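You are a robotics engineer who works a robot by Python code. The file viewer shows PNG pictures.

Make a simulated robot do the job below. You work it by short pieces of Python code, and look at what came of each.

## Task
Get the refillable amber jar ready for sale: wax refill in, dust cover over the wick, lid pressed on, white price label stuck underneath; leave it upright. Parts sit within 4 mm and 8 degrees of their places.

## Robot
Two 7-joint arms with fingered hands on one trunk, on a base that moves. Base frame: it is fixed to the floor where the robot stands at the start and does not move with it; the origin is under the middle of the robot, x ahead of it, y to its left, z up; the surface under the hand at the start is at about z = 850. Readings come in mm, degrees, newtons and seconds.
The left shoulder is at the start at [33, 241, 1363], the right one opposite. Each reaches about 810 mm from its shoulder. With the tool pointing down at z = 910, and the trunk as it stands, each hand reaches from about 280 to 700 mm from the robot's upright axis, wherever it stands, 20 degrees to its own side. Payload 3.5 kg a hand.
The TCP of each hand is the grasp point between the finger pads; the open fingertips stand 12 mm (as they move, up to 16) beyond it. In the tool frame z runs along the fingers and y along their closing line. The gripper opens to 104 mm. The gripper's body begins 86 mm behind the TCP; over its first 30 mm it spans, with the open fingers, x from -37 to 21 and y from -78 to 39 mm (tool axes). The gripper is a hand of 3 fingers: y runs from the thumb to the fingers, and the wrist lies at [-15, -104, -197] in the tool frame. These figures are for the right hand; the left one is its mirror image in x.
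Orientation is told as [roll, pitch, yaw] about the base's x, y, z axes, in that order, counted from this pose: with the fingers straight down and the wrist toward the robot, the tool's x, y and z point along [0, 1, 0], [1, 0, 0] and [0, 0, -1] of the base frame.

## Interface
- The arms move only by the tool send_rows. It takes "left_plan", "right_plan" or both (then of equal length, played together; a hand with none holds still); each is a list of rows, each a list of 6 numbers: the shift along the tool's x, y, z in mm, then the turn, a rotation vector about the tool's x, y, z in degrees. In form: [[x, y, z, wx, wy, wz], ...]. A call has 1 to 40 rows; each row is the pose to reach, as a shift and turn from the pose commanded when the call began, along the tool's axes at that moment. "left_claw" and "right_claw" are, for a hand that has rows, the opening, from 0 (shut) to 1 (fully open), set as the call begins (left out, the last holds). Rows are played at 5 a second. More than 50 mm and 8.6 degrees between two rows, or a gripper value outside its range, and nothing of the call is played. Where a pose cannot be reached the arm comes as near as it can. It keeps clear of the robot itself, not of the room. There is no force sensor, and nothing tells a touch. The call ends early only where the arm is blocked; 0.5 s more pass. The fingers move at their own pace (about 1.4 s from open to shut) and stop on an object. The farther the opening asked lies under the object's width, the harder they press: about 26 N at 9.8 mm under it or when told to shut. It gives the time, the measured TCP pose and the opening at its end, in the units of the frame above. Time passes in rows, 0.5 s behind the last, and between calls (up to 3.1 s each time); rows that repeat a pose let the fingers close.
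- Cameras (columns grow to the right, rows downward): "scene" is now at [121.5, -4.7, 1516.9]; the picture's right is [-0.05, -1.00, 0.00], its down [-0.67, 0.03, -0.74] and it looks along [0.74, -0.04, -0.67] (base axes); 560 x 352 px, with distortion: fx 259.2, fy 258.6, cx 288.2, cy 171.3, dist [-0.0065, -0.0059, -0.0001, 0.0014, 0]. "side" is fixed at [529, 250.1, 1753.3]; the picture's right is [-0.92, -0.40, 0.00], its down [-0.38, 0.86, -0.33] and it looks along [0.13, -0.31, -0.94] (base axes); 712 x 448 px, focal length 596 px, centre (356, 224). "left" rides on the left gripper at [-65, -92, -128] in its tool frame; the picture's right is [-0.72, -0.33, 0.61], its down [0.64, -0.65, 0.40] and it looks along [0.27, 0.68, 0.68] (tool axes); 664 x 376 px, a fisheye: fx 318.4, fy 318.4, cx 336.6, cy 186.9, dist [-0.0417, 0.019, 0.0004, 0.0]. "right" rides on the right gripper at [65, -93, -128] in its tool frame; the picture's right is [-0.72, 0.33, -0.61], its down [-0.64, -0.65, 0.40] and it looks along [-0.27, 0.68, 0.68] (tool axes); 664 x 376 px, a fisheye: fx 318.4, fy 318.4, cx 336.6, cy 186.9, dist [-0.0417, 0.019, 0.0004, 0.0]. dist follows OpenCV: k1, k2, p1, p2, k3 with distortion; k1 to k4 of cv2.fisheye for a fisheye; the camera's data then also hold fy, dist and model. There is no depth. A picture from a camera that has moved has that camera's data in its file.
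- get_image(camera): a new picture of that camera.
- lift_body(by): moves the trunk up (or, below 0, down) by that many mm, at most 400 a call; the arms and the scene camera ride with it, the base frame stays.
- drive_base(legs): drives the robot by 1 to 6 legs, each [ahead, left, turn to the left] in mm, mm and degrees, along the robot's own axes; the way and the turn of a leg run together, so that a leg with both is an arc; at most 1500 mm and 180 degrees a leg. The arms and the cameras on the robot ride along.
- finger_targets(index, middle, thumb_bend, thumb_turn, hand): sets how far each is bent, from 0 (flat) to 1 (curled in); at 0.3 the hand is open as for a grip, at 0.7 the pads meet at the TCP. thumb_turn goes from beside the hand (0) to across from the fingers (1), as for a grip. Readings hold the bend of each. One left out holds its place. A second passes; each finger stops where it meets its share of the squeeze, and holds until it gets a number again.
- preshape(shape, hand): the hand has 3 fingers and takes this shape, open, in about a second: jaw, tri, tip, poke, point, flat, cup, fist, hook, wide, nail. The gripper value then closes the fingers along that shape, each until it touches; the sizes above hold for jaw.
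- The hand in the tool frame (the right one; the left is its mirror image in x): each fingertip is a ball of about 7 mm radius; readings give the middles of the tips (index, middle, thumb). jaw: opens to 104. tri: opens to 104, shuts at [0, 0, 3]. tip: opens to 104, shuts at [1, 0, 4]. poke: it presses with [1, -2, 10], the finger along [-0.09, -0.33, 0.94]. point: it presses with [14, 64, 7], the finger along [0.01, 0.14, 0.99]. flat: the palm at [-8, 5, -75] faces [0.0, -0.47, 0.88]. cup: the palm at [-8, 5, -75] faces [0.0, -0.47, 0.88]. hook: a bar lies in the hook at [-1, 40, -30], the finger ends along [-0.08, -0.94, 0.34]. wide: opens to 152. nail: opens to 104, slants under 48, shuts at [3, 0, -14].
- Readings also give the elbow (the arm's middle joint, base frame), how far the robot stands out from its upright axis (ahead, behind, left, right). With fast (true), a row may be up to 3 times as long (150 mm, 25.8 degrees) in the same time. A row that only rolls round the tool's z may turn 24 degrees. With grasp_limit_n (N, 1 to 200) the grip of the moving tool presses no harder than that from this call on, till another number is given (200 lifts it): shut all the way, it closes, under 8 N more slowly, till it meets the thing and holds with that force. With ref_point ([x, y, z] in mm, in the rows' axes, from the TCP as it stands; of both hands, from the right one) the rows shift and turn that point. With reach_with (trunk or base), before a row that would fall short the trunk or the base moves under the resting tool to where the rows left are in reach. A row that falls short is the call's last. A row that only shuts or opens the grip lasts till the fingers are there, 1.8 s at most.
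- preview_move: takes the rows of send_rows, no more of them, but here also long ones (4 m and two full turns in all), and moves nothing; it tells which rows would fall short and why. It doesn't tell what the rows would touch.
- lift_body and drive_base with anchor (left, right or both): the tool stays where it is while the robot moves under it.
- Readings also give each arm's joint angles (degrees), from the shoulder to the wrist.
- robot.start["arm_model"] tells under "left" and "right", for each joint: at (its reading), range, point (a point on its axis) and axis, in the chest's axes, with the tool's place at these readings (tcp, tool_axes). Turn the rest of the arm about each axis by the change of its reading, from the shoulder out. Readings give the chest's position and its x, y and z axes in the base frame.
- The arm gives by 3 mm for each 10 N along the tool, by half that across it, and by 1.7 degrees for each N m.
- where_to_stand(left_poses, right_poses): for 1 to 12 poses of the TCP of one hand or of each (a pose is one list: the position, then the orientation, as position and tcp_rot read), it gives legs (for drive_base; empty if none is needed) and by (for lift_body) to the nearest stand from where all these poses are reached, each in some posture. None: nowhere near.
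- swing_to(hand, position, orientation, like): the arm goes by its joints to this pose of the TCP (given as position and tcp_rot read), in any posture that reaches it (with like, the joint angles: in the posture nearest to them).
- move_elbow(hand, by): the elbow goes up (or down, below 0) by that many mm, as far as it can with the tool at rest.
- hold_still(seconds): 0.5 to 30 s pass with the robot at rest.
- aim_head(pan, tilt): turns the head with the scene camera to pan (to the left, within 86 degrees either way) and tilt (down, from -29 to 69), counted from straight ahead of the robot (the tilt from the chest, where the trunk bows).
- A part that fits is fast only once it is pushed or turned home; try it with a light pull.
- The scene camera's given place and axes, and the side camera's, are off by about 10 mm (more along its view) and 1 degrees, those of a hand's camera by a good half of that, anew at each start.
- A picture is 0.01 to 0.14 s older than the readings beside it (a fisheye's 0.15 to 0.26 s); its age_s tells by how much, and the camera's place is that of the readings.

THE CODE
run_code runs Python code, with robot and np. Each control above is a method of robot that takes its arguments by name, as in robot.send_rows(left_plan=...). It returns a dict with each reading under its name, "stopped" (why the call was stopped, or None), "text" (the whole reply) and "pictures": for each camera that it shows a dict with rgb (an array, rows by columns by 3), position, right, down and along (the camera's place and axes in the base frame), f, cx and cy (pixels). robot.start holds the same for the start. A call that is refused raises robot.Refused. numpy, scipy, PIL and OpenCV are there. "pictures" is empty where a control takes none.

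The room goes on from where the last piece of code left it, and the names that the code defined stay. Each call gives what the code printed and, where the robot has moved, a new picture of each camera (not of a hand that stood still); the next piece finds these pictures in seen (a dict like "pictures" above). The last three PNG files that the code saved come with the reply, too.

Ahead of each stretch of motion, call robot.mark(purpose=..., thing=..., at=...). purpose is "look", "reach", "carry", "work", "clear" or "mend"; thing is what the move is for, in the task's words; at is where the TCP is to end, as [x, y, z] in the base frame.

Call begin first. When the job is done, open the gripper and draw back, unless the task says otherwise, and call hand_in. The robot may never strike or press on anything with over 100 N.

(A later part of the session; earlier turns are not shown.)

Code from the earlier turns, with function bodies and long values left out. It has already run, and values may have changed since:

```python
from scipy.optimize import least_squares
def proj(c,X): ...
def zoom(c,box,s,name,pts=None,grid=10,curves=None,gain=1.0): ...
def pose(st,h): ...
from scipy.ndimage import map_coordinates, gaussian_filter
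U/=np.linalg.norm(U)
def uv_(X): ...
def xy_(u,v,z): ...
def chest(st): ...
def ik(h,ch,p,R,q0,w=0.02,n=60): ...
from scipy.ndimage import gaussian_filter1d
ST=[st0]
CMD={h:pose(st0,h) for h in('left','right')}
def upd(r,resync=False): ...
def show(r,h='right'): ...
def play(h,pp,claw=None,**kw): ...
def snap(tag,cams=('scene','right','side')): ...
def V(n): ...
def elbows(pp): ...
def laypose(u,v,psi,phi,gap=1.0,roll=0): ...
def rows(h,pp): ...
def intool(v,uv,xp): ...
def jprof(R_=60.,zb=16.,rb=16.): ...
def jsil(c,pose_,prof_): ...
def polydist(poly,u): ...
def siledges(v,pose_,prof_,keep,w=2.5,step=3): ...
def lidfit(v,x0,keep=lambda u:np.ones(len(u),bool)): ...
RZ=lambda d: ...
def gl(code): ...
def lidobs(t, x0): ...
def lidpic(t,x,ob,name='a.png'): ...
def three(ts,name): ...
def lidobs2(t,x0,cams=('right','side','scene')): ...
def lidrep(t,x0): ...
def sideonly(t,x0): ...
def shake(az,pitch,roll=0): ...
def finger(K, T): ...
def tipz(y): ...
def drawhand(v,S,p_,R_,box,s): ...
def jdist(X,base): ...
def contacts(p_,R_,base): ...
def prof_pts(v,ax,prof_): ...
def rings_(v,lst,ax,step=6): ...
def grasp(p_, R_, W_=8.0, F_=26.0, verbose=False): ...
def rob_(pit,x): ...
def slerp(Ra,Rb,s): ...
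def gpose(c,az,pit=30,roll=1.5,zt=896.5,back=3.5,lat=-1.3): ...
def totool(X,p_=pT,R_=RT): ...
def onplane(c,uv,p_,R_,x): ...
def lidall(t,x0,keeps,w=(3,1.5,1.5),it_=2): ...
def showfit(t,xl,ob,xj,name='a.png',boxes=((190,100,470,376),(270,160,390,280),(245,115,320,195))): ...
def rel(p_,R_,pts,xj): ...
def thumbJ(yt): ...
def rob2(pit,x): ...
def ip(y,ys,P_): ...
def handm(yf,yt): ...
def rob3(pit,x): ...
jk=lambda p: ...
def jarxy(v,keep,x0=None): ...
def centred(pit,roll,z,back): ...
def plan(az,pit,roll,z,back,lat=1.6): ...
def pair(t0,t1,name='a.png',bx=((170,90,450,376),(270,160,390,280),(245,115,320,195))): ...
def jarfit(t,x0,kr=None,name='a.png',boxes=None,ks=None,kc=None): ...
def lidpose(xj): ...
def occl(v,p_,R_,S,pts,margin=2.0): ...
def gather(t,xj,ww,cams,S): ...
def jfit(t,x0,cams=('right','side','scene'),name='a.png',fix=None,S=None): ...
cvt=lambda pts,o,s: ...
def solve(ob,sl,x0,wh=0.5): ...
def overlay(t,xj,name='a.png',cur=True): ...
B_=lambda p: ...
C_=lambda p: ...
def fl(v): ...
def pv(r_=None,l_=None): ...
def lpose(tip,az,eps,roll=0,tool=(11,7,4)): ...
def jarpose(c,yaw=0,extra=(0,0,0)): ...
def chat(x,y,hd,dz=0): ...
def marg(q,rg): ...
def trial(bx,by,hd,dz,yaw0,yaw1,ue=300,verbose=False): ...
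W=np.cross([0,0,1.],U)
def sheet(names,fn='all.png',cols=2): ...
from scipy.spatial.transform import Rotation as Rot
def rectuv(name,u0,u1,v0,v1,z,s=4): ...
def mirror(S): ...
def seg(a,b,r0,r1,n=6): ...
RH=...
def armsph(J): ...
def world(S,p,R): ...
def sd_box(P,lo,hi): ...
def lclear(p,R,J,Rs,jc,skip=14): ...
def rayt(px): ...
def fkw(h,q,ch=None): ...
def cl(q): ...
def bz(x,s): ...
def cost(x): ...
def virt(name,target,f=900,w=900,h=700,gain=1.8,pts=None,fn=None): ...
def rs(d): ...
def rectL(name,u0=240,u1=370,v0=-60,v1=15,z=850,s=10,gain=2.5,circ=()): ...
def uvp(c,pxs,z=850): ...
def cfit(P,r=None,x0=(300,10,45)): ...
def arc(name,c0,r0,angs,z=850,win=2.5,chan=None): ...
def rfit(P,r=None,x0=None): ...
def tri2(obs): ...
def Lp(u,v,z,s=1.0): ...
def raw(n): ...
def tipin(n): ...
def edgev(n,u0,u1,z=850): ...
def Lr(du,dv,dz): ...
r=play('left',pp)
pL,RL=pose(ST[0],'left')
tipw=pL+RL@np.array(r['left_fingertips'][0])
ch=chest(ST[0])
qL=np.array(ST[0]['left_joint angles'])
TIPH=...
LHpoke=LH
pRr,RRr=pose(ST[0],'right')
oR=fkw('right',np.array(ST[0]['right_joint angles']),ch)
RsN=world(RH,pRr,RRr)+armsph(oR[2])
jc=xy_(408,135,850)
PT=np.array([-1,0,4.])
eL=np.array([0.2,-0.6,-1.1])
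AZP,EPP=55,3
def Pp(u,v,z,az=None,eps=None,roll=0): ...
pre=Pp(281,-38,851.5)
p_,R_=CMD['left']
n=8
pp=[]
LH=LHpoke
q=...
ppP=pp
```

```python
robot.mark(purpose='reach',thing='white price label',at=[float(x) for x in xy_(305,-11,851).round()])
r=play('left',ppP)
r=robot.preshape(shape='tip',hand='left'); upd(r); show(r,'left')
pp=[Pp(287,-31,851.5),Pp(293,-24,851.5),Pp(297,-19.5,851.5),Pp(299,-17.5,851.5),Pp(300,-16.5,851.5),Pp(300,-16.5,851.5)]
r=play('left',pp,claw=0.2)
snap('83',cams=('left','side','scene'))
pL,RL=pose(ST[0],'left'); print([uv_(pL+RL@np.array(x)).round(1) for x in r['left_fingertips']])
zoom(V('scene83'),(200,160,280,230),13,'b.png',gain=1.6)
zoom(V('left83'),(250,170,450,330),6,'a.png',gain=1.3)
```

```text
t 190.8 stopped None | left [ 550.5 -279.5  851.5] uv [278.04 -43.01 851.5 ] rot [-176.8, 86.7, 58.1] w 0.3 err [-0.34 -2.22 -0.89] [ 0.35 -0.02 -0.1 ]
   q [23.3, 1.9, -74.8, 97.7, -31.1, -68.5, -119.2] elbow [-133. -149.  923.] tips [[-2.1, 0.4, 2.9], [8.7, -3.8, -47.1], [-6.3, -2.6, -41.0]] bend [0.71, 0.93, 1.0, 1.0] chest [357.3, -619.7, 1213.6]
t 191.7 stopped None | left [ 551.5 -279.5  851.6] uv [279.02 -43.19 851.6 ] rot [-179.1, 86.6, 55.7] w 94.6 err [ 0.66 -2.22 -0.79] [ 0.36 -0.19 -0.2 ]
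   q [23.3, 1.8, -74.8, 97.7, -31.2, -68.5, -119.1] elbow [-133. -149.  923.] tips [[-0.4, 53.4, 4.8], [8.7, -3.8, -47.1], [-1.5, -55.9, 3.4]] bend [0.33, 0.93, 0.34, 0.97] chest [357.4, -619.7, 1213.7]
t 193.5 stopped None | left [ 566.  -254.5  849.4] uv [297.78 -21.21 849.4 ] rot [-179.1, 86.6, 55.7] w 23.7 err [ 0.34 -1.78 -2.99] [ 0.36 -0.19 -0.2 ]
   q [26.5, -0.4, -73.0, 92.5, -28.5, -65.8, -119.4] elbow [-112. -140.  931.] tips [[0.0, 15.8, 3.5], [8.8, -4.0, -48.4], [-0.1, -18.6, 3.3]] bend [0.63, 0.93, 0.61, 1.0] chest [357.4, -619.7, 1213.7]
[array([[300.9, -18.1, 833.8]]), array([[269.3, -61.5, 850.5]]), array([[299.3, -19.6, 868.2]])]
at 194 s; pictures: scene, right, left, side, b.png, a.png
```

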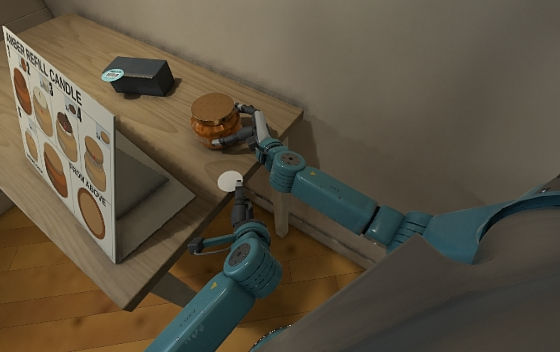

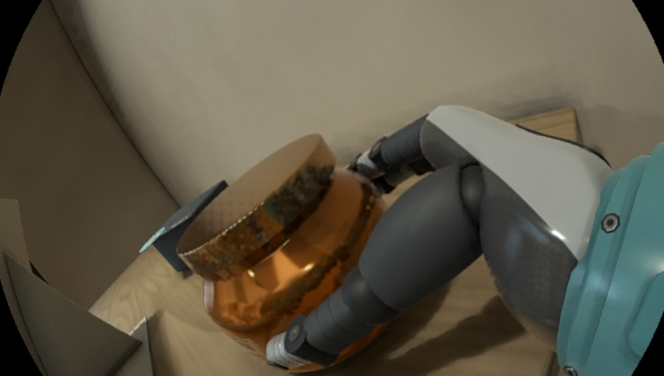

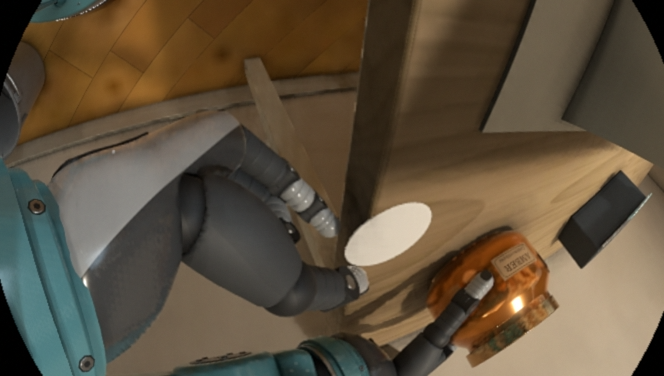

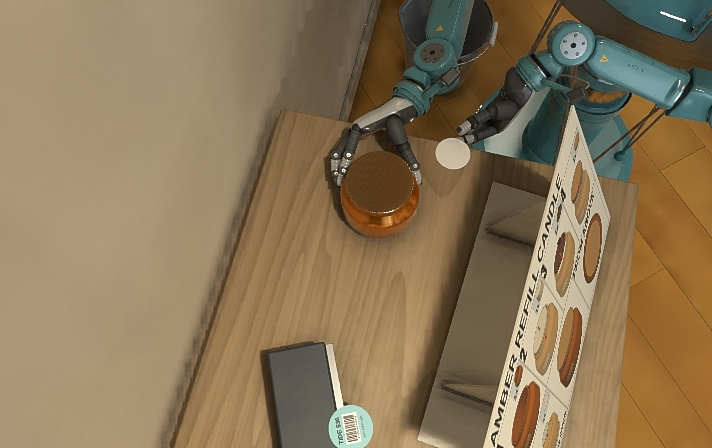

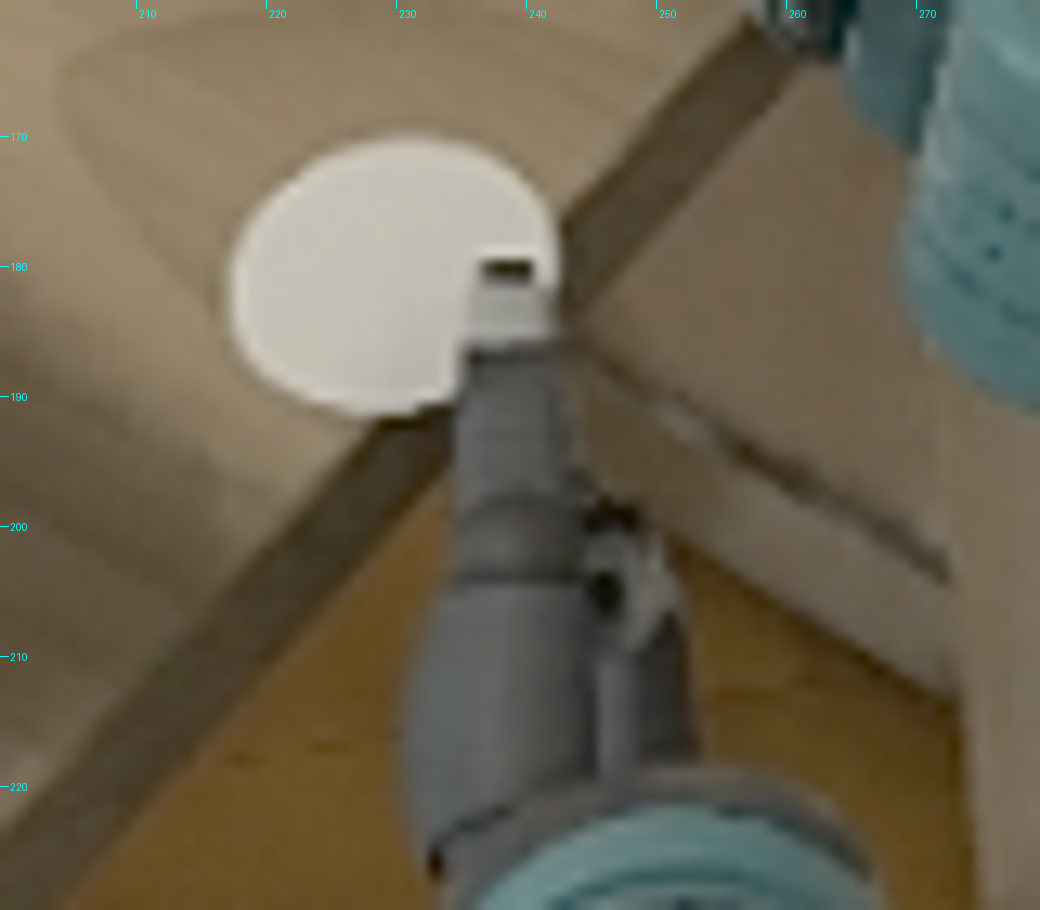

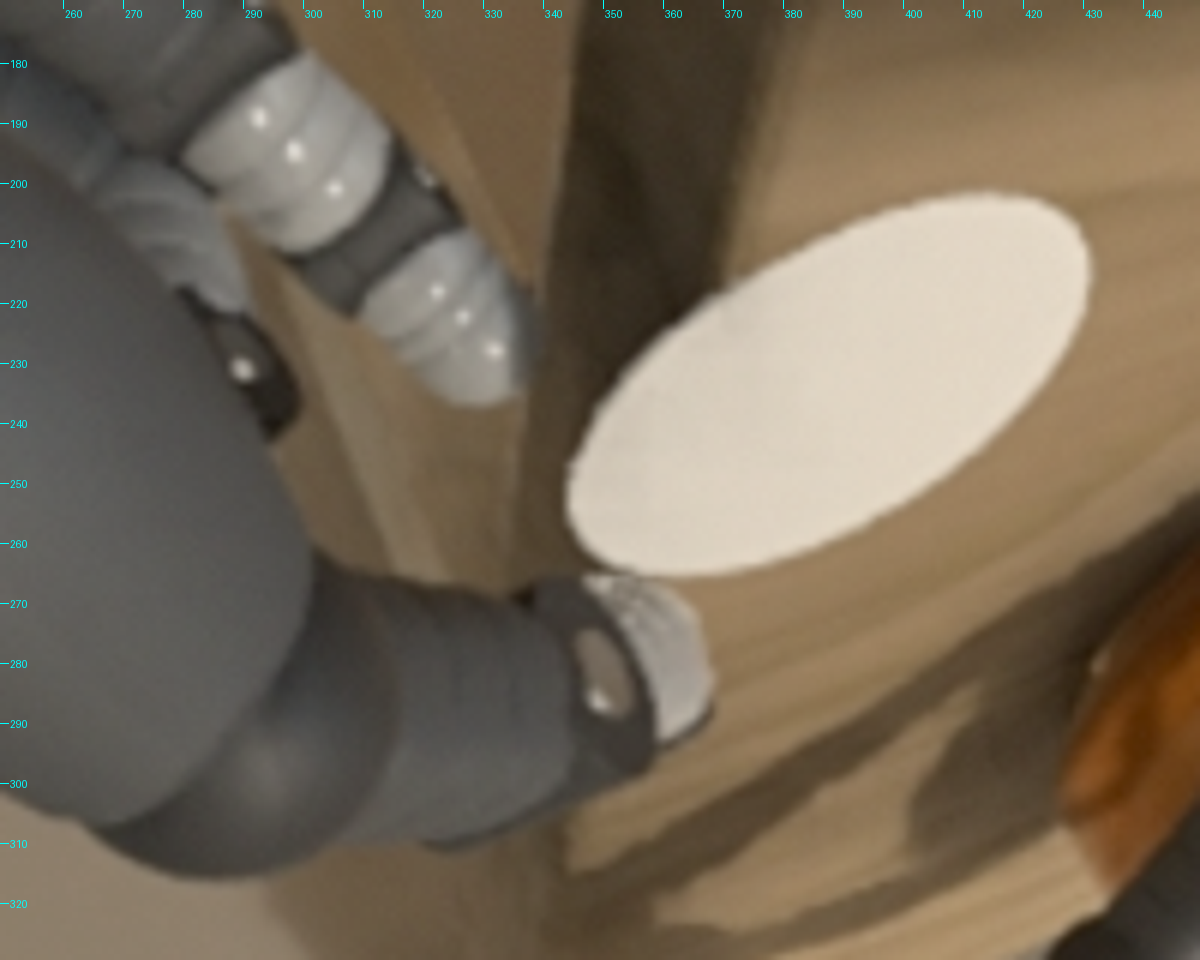

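```python
def labfit(n,c0,z0=850.6,angs=np.arange(0,360,8),free=False,tilt0=(0,0),win=4):
    c=V(n); A_=arc(n,c0,29,angs,z=z0,win=win)
    X=np.array([xy_(a,b,z0) for a,b in A_[:,:2]]); D=X-c['position']; D/=np.linalg.norm(D,axis=1)[:,None]
    def f(x):
        C=xy_(*x[:3]); nn=np.array([0,0,1.]) if not free else Rot.from_rotvec(np.radians(U*x[3]+W*x[4])).apply([0,0,1.])
        t=((C-c['position'])@nn)/(D@nn); return np.linalg.norm(c['position']+D*t[:,None]-C,axis=1)-28.95
    s=least_squares(f,np.r_[c0,z0,tilt0] if free else np.r_[c0,z0],loss='soft_l1',f_scale=0.3)
    return s.x.round(2),round(float(np.median(np.abs(s.fun))),2)
c=V('left83'); print(uvp(c,[(388,233)],850.6))
g=uvp(c,[(388,233)],850.6)[0]
l1=labfit('left83',g); l1=labfit('left83',l1[0][:2],l1[0][2],win=2); print(l1,labfit('left83',l1[0][:2],l1[0][2],free=True,win=2))
print('edge',edgev('left83',225,265,l1[0][2]-0.6))
tips=[pL+RL@np.array(x) for x in r['left_fingertips']]; print(proj(c,np.array(tips)).round(1))
print('cam in tool',RL.T@(c['position']-pL))
zoom(c,(250,170,450,330),6,'a.png',gain=1.3,pts=proj(c,np.array(tips)))
```

```text
[[299.05  10.35]]
(array([303.85,  12.67, 850.42]), 0.13) (array([303.76,  12.54, 850.49,   0.29,   0.19]), 0.11)
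edge -4.800000000000001
[[331.6 225.2]
 [259.3 230.6]
 [352.6 272.9]]
cam in tool [ -64.27  -96.63 -128.88]
at 194 s; pictures: a.png
```

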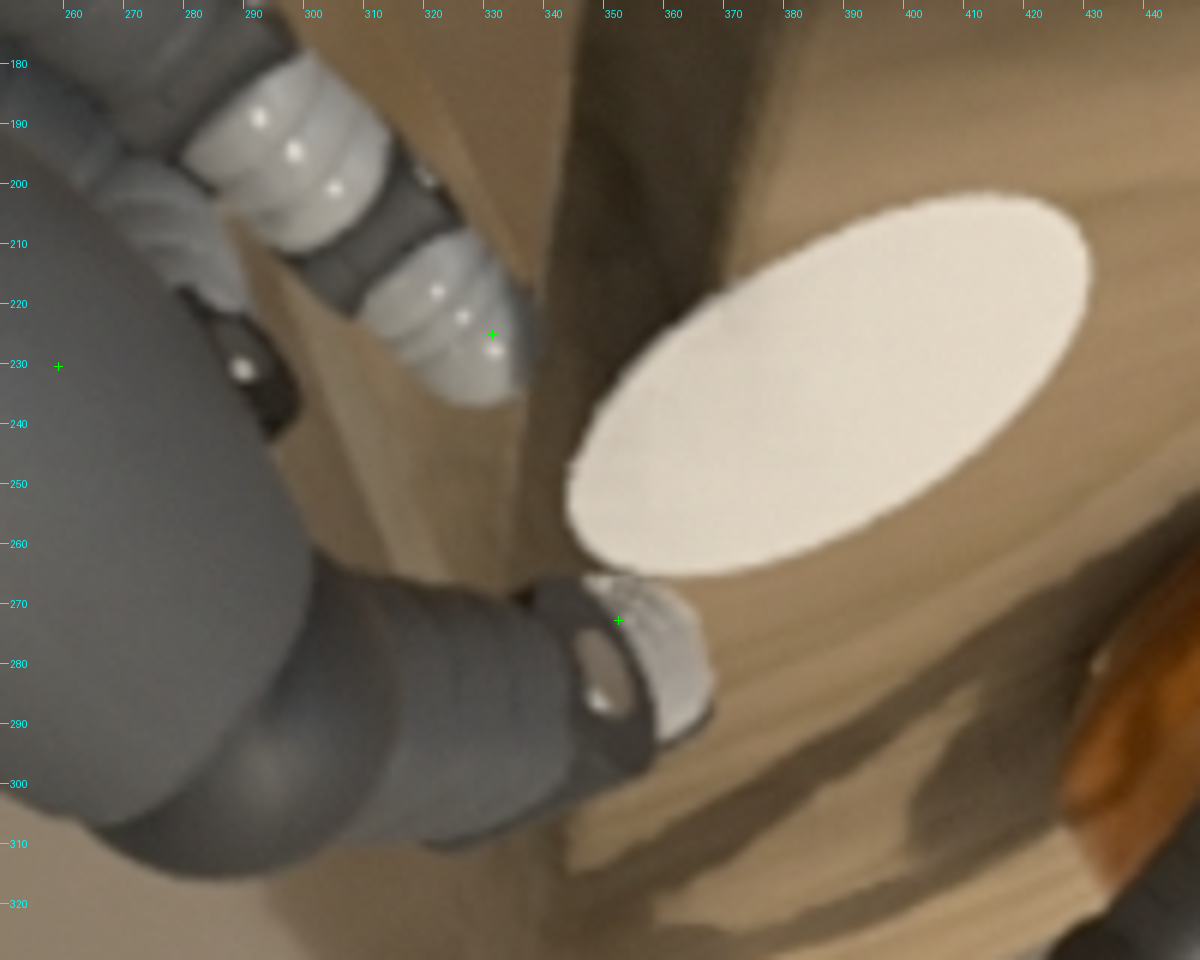

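```python
p_,R_=CMD['left']
pp=[Lr(1,4,0),Lr(1.8,7,0),Lr(2,7.8,0)]
r=play('left',pp)
snap('84',cams=('left','side','scene'))
pL,RL=pose(ST[0],'left'); tips=[pL+RL@np.array(x) for x in r['left_fingertips']]; print(uv_(np.array(tips)).round(1))
c=V('left84'); l1=labfit('left84',(303.8,12.6),850.4,win=3,angs=np.r_[np.arange(0,250,8),np.arange(330,360,8)]); print(l1,edgev('left84',225,265,l1[0][2]-0.6))
zoom(c,(250,170,450,330),6,'a.png',gain=1.3,pts=proj(c,np.array(tips)))
zoom(V('side84'),(420,110,500,180),13,'b.png',gain=1.2)
```

```text
t 194.5 stopped None | left [ 566.  -248.3  850.2] uv [298.9  -15.11 850.2 ] rot [179.3, 86.9, 54.1] w 19.3 err [-0.23 -3.61 -2.19] [ 0.06 -0.09 -0.2 ]
   q [27.2, -0.2, -72.5, 92.0, -27.3, -65.1, -119.7] elbow [-114. -135.  930.] tips [[0.0, 16.0, 4.2], [9.2, -4.3, -46.7], [0.2, -17.8, 3.4]] bend [0.62, 0.93, 0.62, 1.0] chest [357.3, -620.1, 1213.7]
[[302.5 -11.6 834.5]
 [271.9 -54.5 852. ]
 [300.8 -13.5 868.2]]
(array([303.58,  12.69, 849.72]), 0.16) -4.699999999999999
at 195 s; pictures: scene, left, side, a.png, b.png
```

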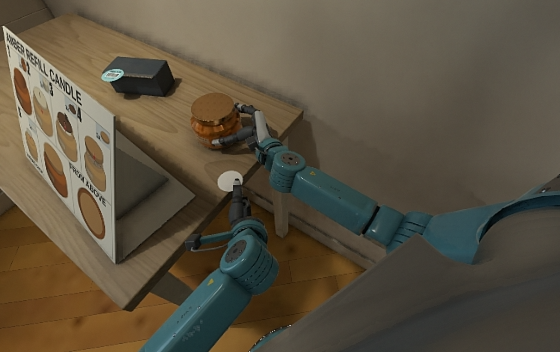

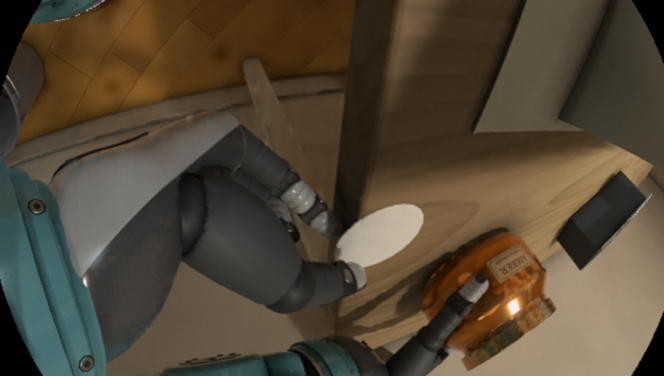

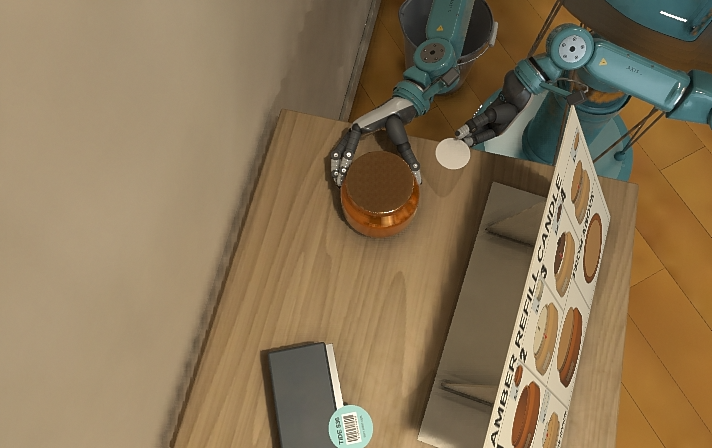

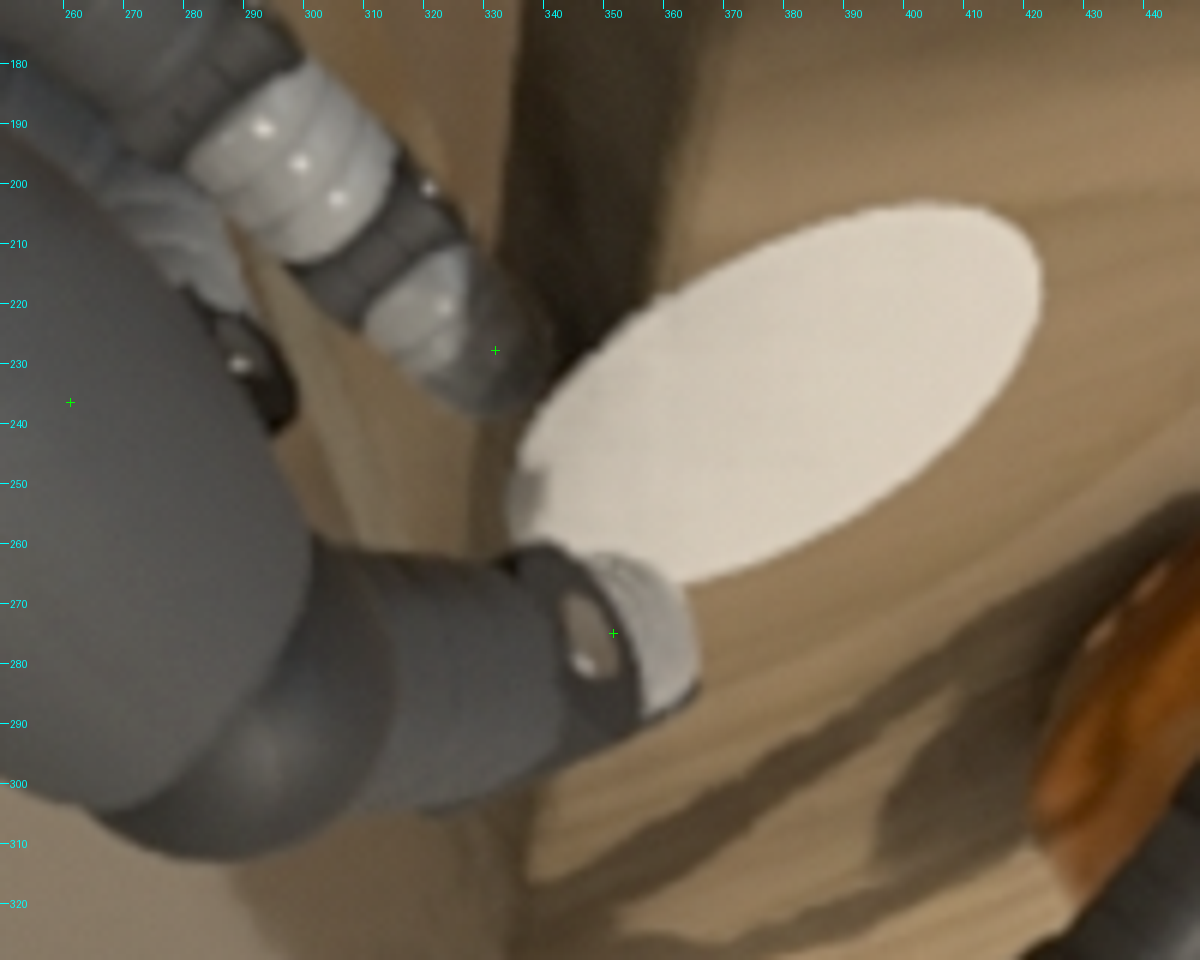

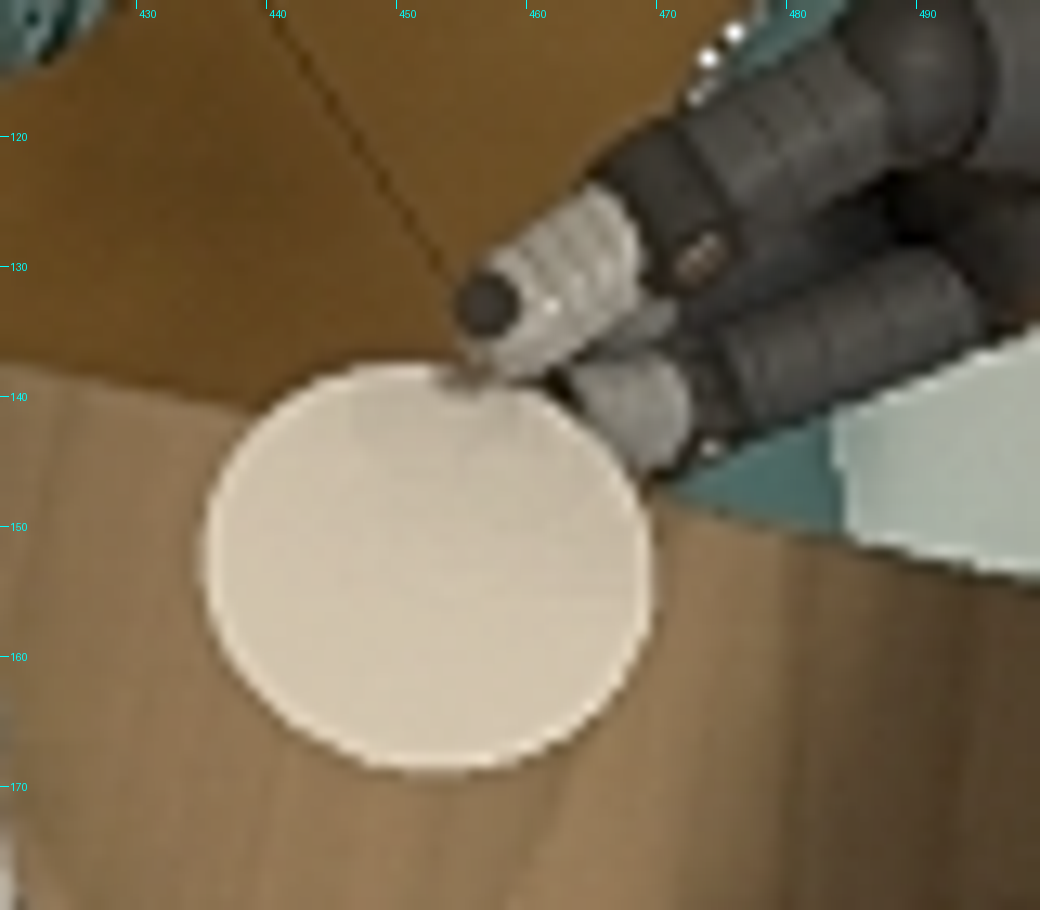

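```python
p_,R_=CMD['left']
robot.mark(purpose='mend',thing='white price label',at=[float(x) for x in xy_(299,-15,850).round()])
r=play('left',[Lr(0,0.6,0),Lr(0,0.6,0),Lr(0,0.6,0),Lr(0,0.6,0)],claw=0.0)
snap('85',cams=('left','side','scene'))
pL,RL=pose(ST[0],'left'); tips=[pL+RL@np.array(x) for x in r['left_fingertips']]; print(uv_(np.array(tips)).round(1))
c=V('left85'); l1=labfit('left85',(303.8,12.6),850.4,win=3,angs=np.r_[np.arange(0,240,8),np.arange(345,360,8)],free=True); print(l1)
print(rfit(arc('side85',(305,17),29,np.r_[np.arange(0,230,10),np.arange(300,360,10)],z=850.6,win=4),None,(305,17,29)))
zoom(c,(250,170,450,330),6,'a.png',gain=1.3,pts=proj(c,np.array(tips)))
zoom(V('side85'),(420,110,500,180),13,'b.png',gain=1.2)
```

```text
t 196.5 stopped None | left [ 566.1 -248.8  849.7] uv [298.91 -15.62 849.7 ] rot [175.6, 87.1, 50.5] w 0.0 err [-0.02 -4.7  -2.69] [-0.22 -0.12 -0.11]
   q [27.1, -0.4, -72.4, 92.0, -27.2, -65.4, -119.7] elbow [-113. -131.  933.] tips [[-0.7, 5.2, 3.3], [8.1, -4.0, -54.3], [-0.1, -3.6, 2.0]] bend [0.69, 0.98, 0.7, 1.0] chest [357.6, -620.1, 1213.7]
[[301.  -12.6 844.7]
 [265.8 -59.6 851. ]
 [300.1 -14.3 853.4]]
(array([289.64,   0.47, 860.12,   0.86,   4.42]), 0.72)
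(array([304.33,  13.8 ,  28.37]), 0.57)
at 196 s; pictures: scene, left, side, a.png, b.png
```

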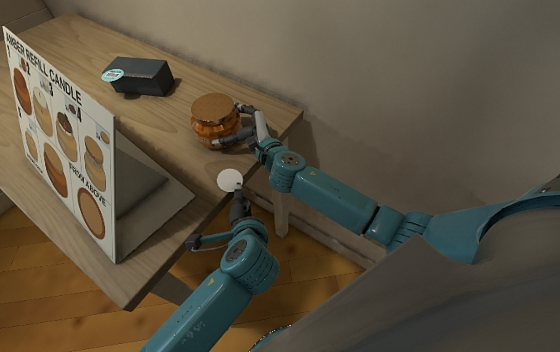

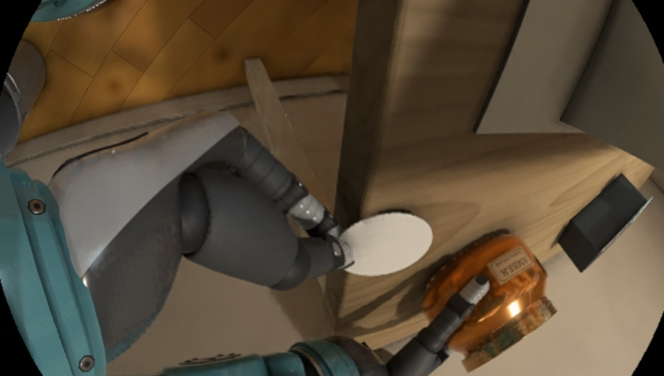

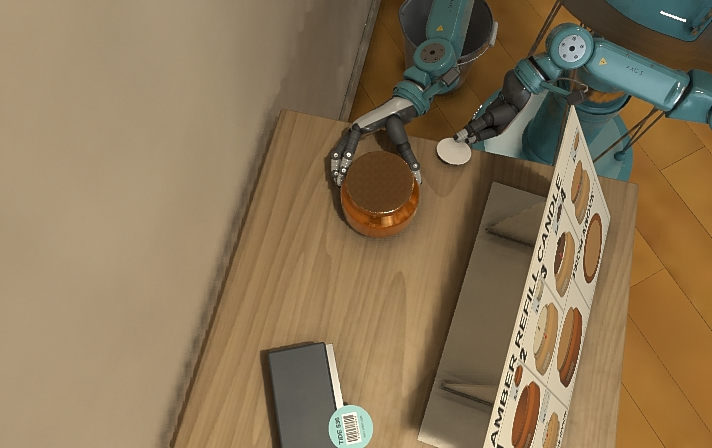

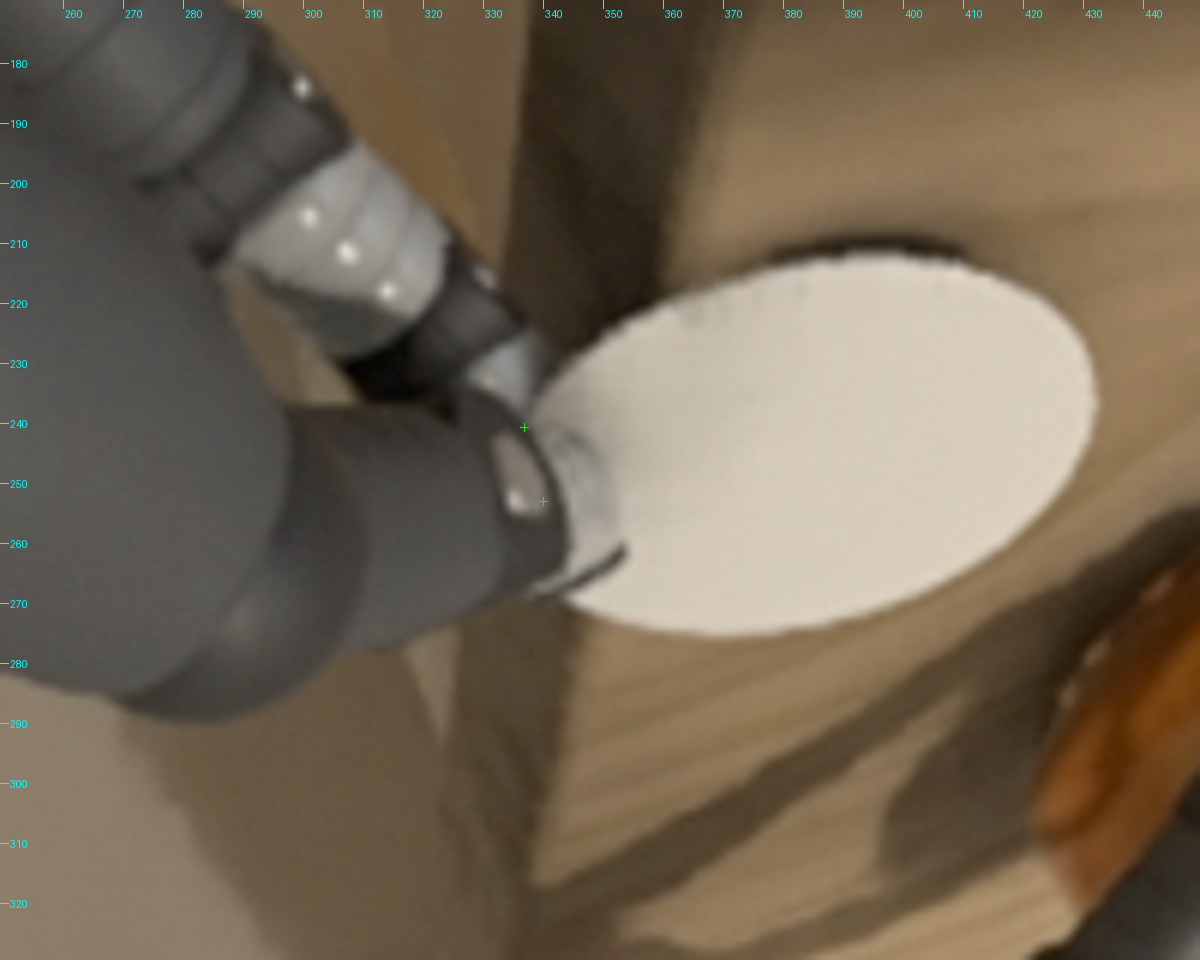

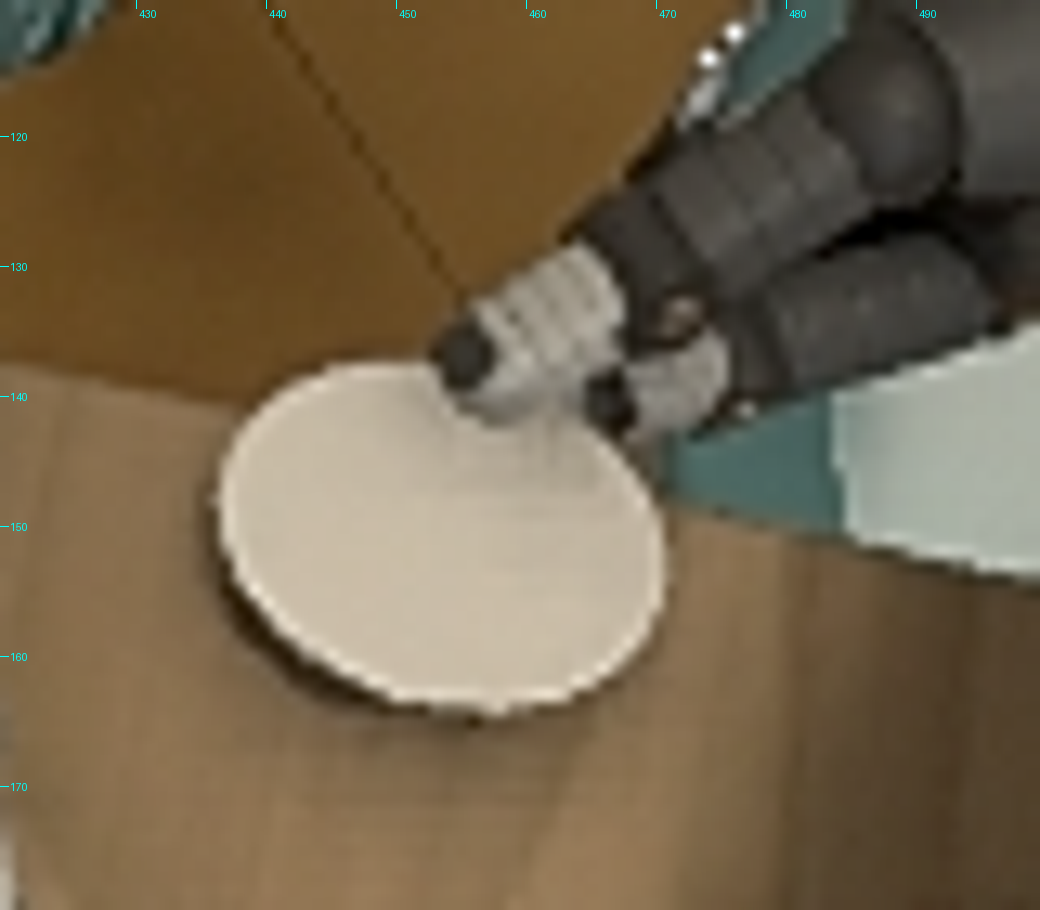

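```python
def disc(names,x0,skip=None,it=3,w=3.0,fn=None):
    # x=(u,v,z,ru,rv): bright disc, edges searched along image normals
    x=np.array(x0,float)
    def pts(x,a):
        Q=Rot.from_rotvec(np.radians(U*x[3]+W*x[4])); return xy_(*x[:3])+Q.apply(28.95*(np.cos(a)[:,None]*U+np.sin(a)[:,None]*W))
    a=np.radians(np.arange(0,360,6.)); 
    if skip: a=np.array([t for t in a if not (skip[0]<=np.degrees(t)<=skip[1])])
    for k in range(it):
        obs=[]
        for n in names:
            c=V(n); g=c['rgb'].astype(float).mean(2); p=proj(c,pts(x,a)); t=proj(c,pts(x,a+0.02))-p; t/=np.linalg.norm(t,axis=1)[:,None]
            nn=np.c_[t[:,1],-t[:,0]]; cc=np.ravel(proj(c,xy_(*x[:3]))); nn*=np.sign(((p-cc)*nn).sum(1))[:,None]
            ww=w*(2 if n.startswith(('left','right')) else 1)*(1 if k==0 else 0.6); s=np.arange(-ww,ww,0.1)
            P=p[:,None]+s[None,:,None]*nn[:,None]; pr=map_coordinates(g,[P[...,1],P[...,0]],order=3)
            gr=-np.gradient(gaussian_filter1d(pr,4,axis=1,mode='nearest'),axis=1); j=gr.argmax(1); ok=gr.max(1)>0.35*np.median(gr.max(1))
            obs.append((c,a[ok],(p+s[j][:,None]*nn)[ok],nn[ok]))
        def f(y):
            o=[]
            for i,(c,aa,q,nn) in enumerate(obs):
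                o.append(((proj(c,pts(y[:5],aa)+(0 if i==0 else y[2+3*i:5+3*i]))-q)*nn).sum(1))
            return np.r_[np.concatenate(o),y[5:]/3]
        s_=least_squares(f,np.r_[x,np.zeros(3*(len(obs)-1))],loss='soft_l1',f_scale=0.3); x=s_.x[:5]
    if fn:
        c=obs[0][0]; p=proj(c,pts(x,a)); m=p.mean(0).round().astype(int); zoom(c,(m[0]-90,m[1]-60,m[0]+70,m[1]+60),7,fn,pts=p)
    print(names,'centre',x[:3].round(1),'rot uv',x[3:].round(1),'tilt',round(np.hypot(*x[3:]),1),'rises toward',round(np.degrees(np.arctan2(x[3],-x[4]))),'res',round(float(np.median(np.abs(s_.fun))),2))
    return x
d85=disc(['left85'],[303.5,12.5,855,9,-8],skip=(215,300),w=4,fn='a.png')
d85b=disc(['left85','side85','scene85'],d85,skip=(215,310))
```

```text
['left85'] centre [303.   11.6 856.1] rot uv [15.5 -2.9] tilt 15.8 rises toward 79 res 0.1
['left85', 'side85', 'scene85'] centre [304.4  12.6 855.3] rot uv [15.4 -3.3] tilt 15.8 rises toward 78 res 0.09
at 196 s; pictures: a.png
```

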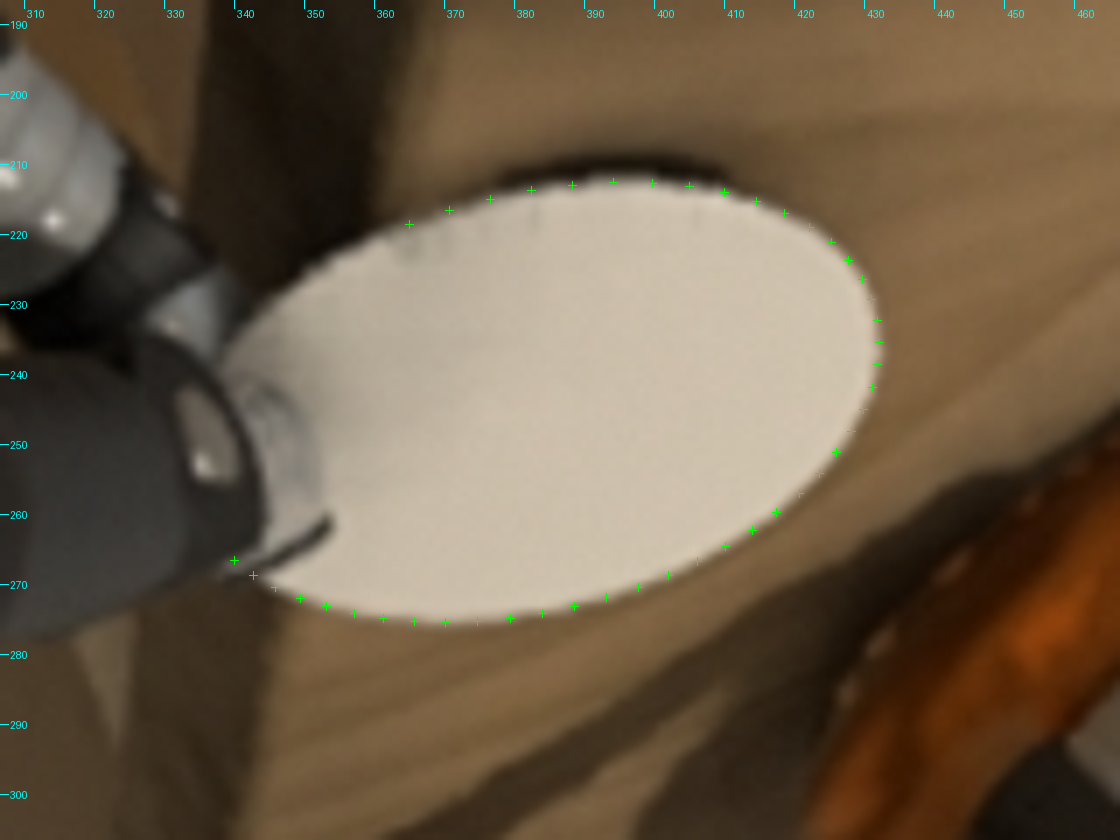

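```python
pL,RL=pose(ST[0],'left'); p_,R_=CMD['left']
ref=p_+R_@np.array([-0.4,0.8,2.7])
def Lm(du,dv,dz,ru=0,rv=0):
    Q=Rot.from_rotvec(np.radians(U*ru+W*rv)).as_matrix()
    return (ref+U*du+W*dv+[0,0,dz]+Q@(p_-ref),Q@R_)
pp=[Lm(0,-2,1.5,-1),Lm(0,-6,3,-3.5,0.5),Lm(0,-10,3,-6,1),Lm(0,-12.3,3,-7,1.5),Lm(0,-12.3,3,-7,1.5)]
robot.mark(purpose='carry',thing='white price label',at=[float(x) for x in pp[-1][0].round()])
r=play('left',pp)
snap('86',cams=('left','side','scene'))
pL,RL=pose(ST[0],'left'); tips=[pL+RL@np.array(x) for x in r['left_fingertips']]; print(uv_(np.array(tips)).round(1))
d86=disc(['left86'],[303,3,856,8.5,-1.5],skip=(215,300),w=4,fn='a.png')
d86b=disc(['left86','side86','scene86'],d86,skip=(215,310))
print(edgev('left86',225,265,849.8))
```

```text
t 198.0 stopped None | left [ 568.5 -256.8  854.4] uv [299.83 -23.92 854.4 ] rot [54.2, 85.2, -70.7] w 0.0 err [ 0.16 -0.71 -1.3 ] [ 0.17 -0.08  0.  ]
   q [27.4, -1.3, -70.2, 95.5, -19.2, -69.9, -123.1] elbow [-106. -136.  935.] tips [[-4.6, -5.1, 1.3], [9.1, -2.7, -58.9], [3.9, 5.6, -0.8]] bend [0.73, 1.0, 0.7, 1.0] chest [357.4, -619.8, 1213.7]
[[297.4 -19.3 859.1]
 [264.3 -71.5 860.6]
 [302.1 -27.7 849.1]]
['left86'] centre [316.   13.8 850.7] rot uv [ 2.6 -9.1] tilt 9.5 rises toward 16 res 2.26
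['left86', 'side86', 'scene86'] centre [314.6  13.5 852.5] rot uv [  3.1 -10.2] tilt 10.7 rises toward 17 res 0.79
-4.899999999999999
at 198 s; pictures: scene, left, side, a.png
```

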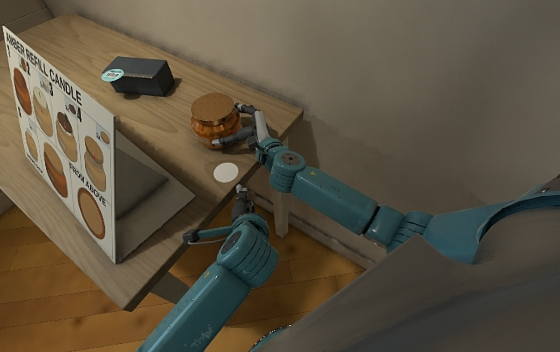

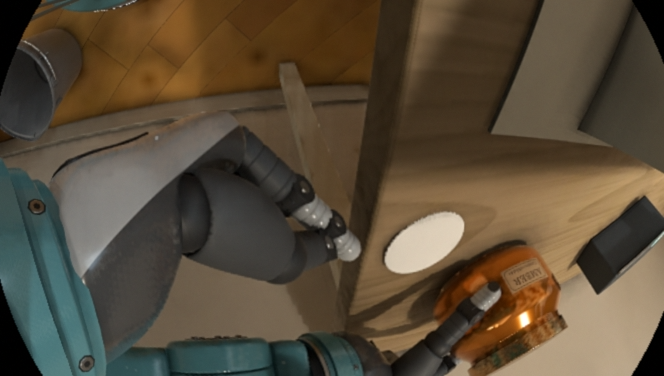

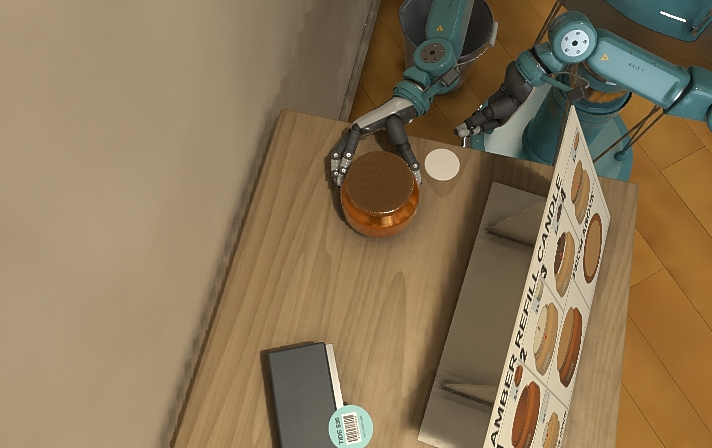

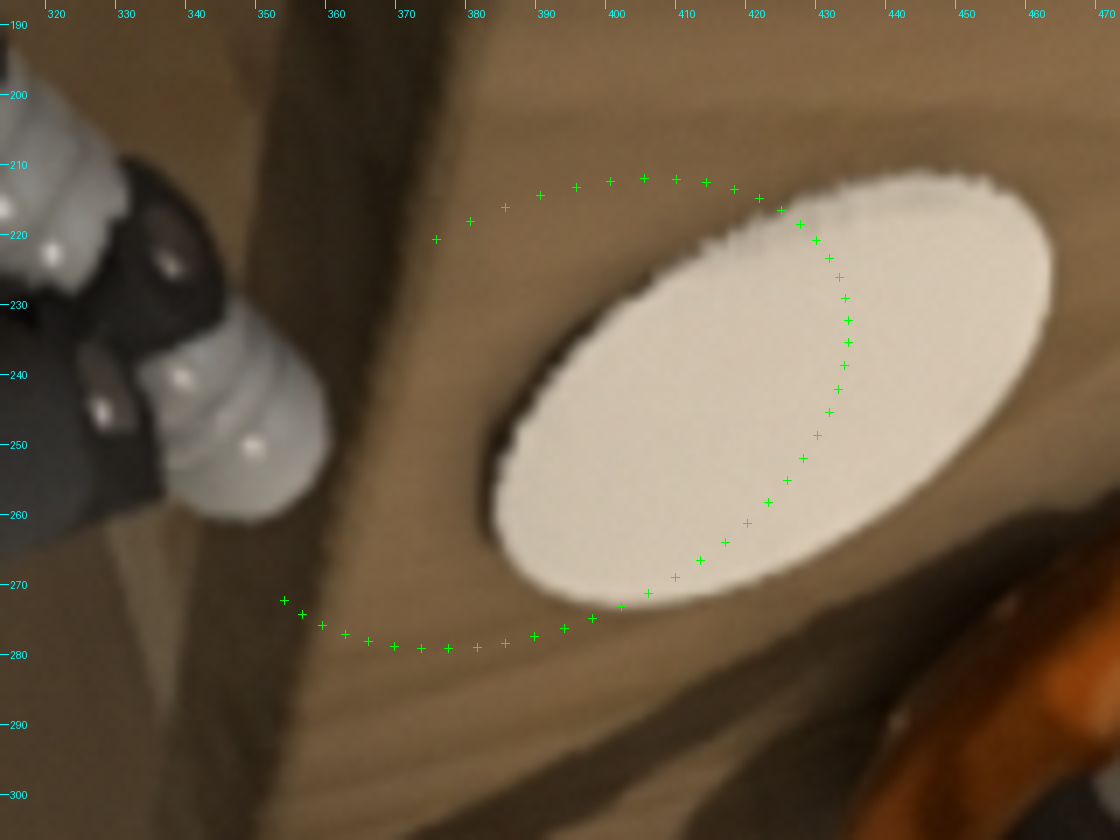

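```python
snap('87',cams=('left','side','scene'))
g=uvp(V('side87'),[(442,164)],850.6)[0]; print(g)
d87=disc(['left87'],[g[0]-1,g[1]-3,851,0,0],w=5,fn='a.png')
d87b=disc(['side87','left87','scene87'],d87+[1,3,0,0,0],w=4)
zoom(V('side87'),(405,120,485,200),12,'b.png',gain=1.2)
for n in ('side87','scene87'):
    print(n,rfit(arc(n,g,29,np.arange(0,360,10),z=850.6,win=5),None,(*g,29)))
```

```text
[317.8   40.84]
['left87'] centre [316.1  36.6 852.8] rot uv [-0.9 -3.9] tilt 4.0 rises toward -13 res 0.12
['side87', 'left87', 'scene87'] centre [318.2  40.1 849.1] rot uv [-0.9 -4. ] tilt 4.1 rises toward -12 res 0.17
side87 (array([318.34,  40.85,  28.86]), 0.12)
scene87 (array([318.37,  39.08,  28.72]), 0.14)
at 198 s; pictures: a.png, b.png
```

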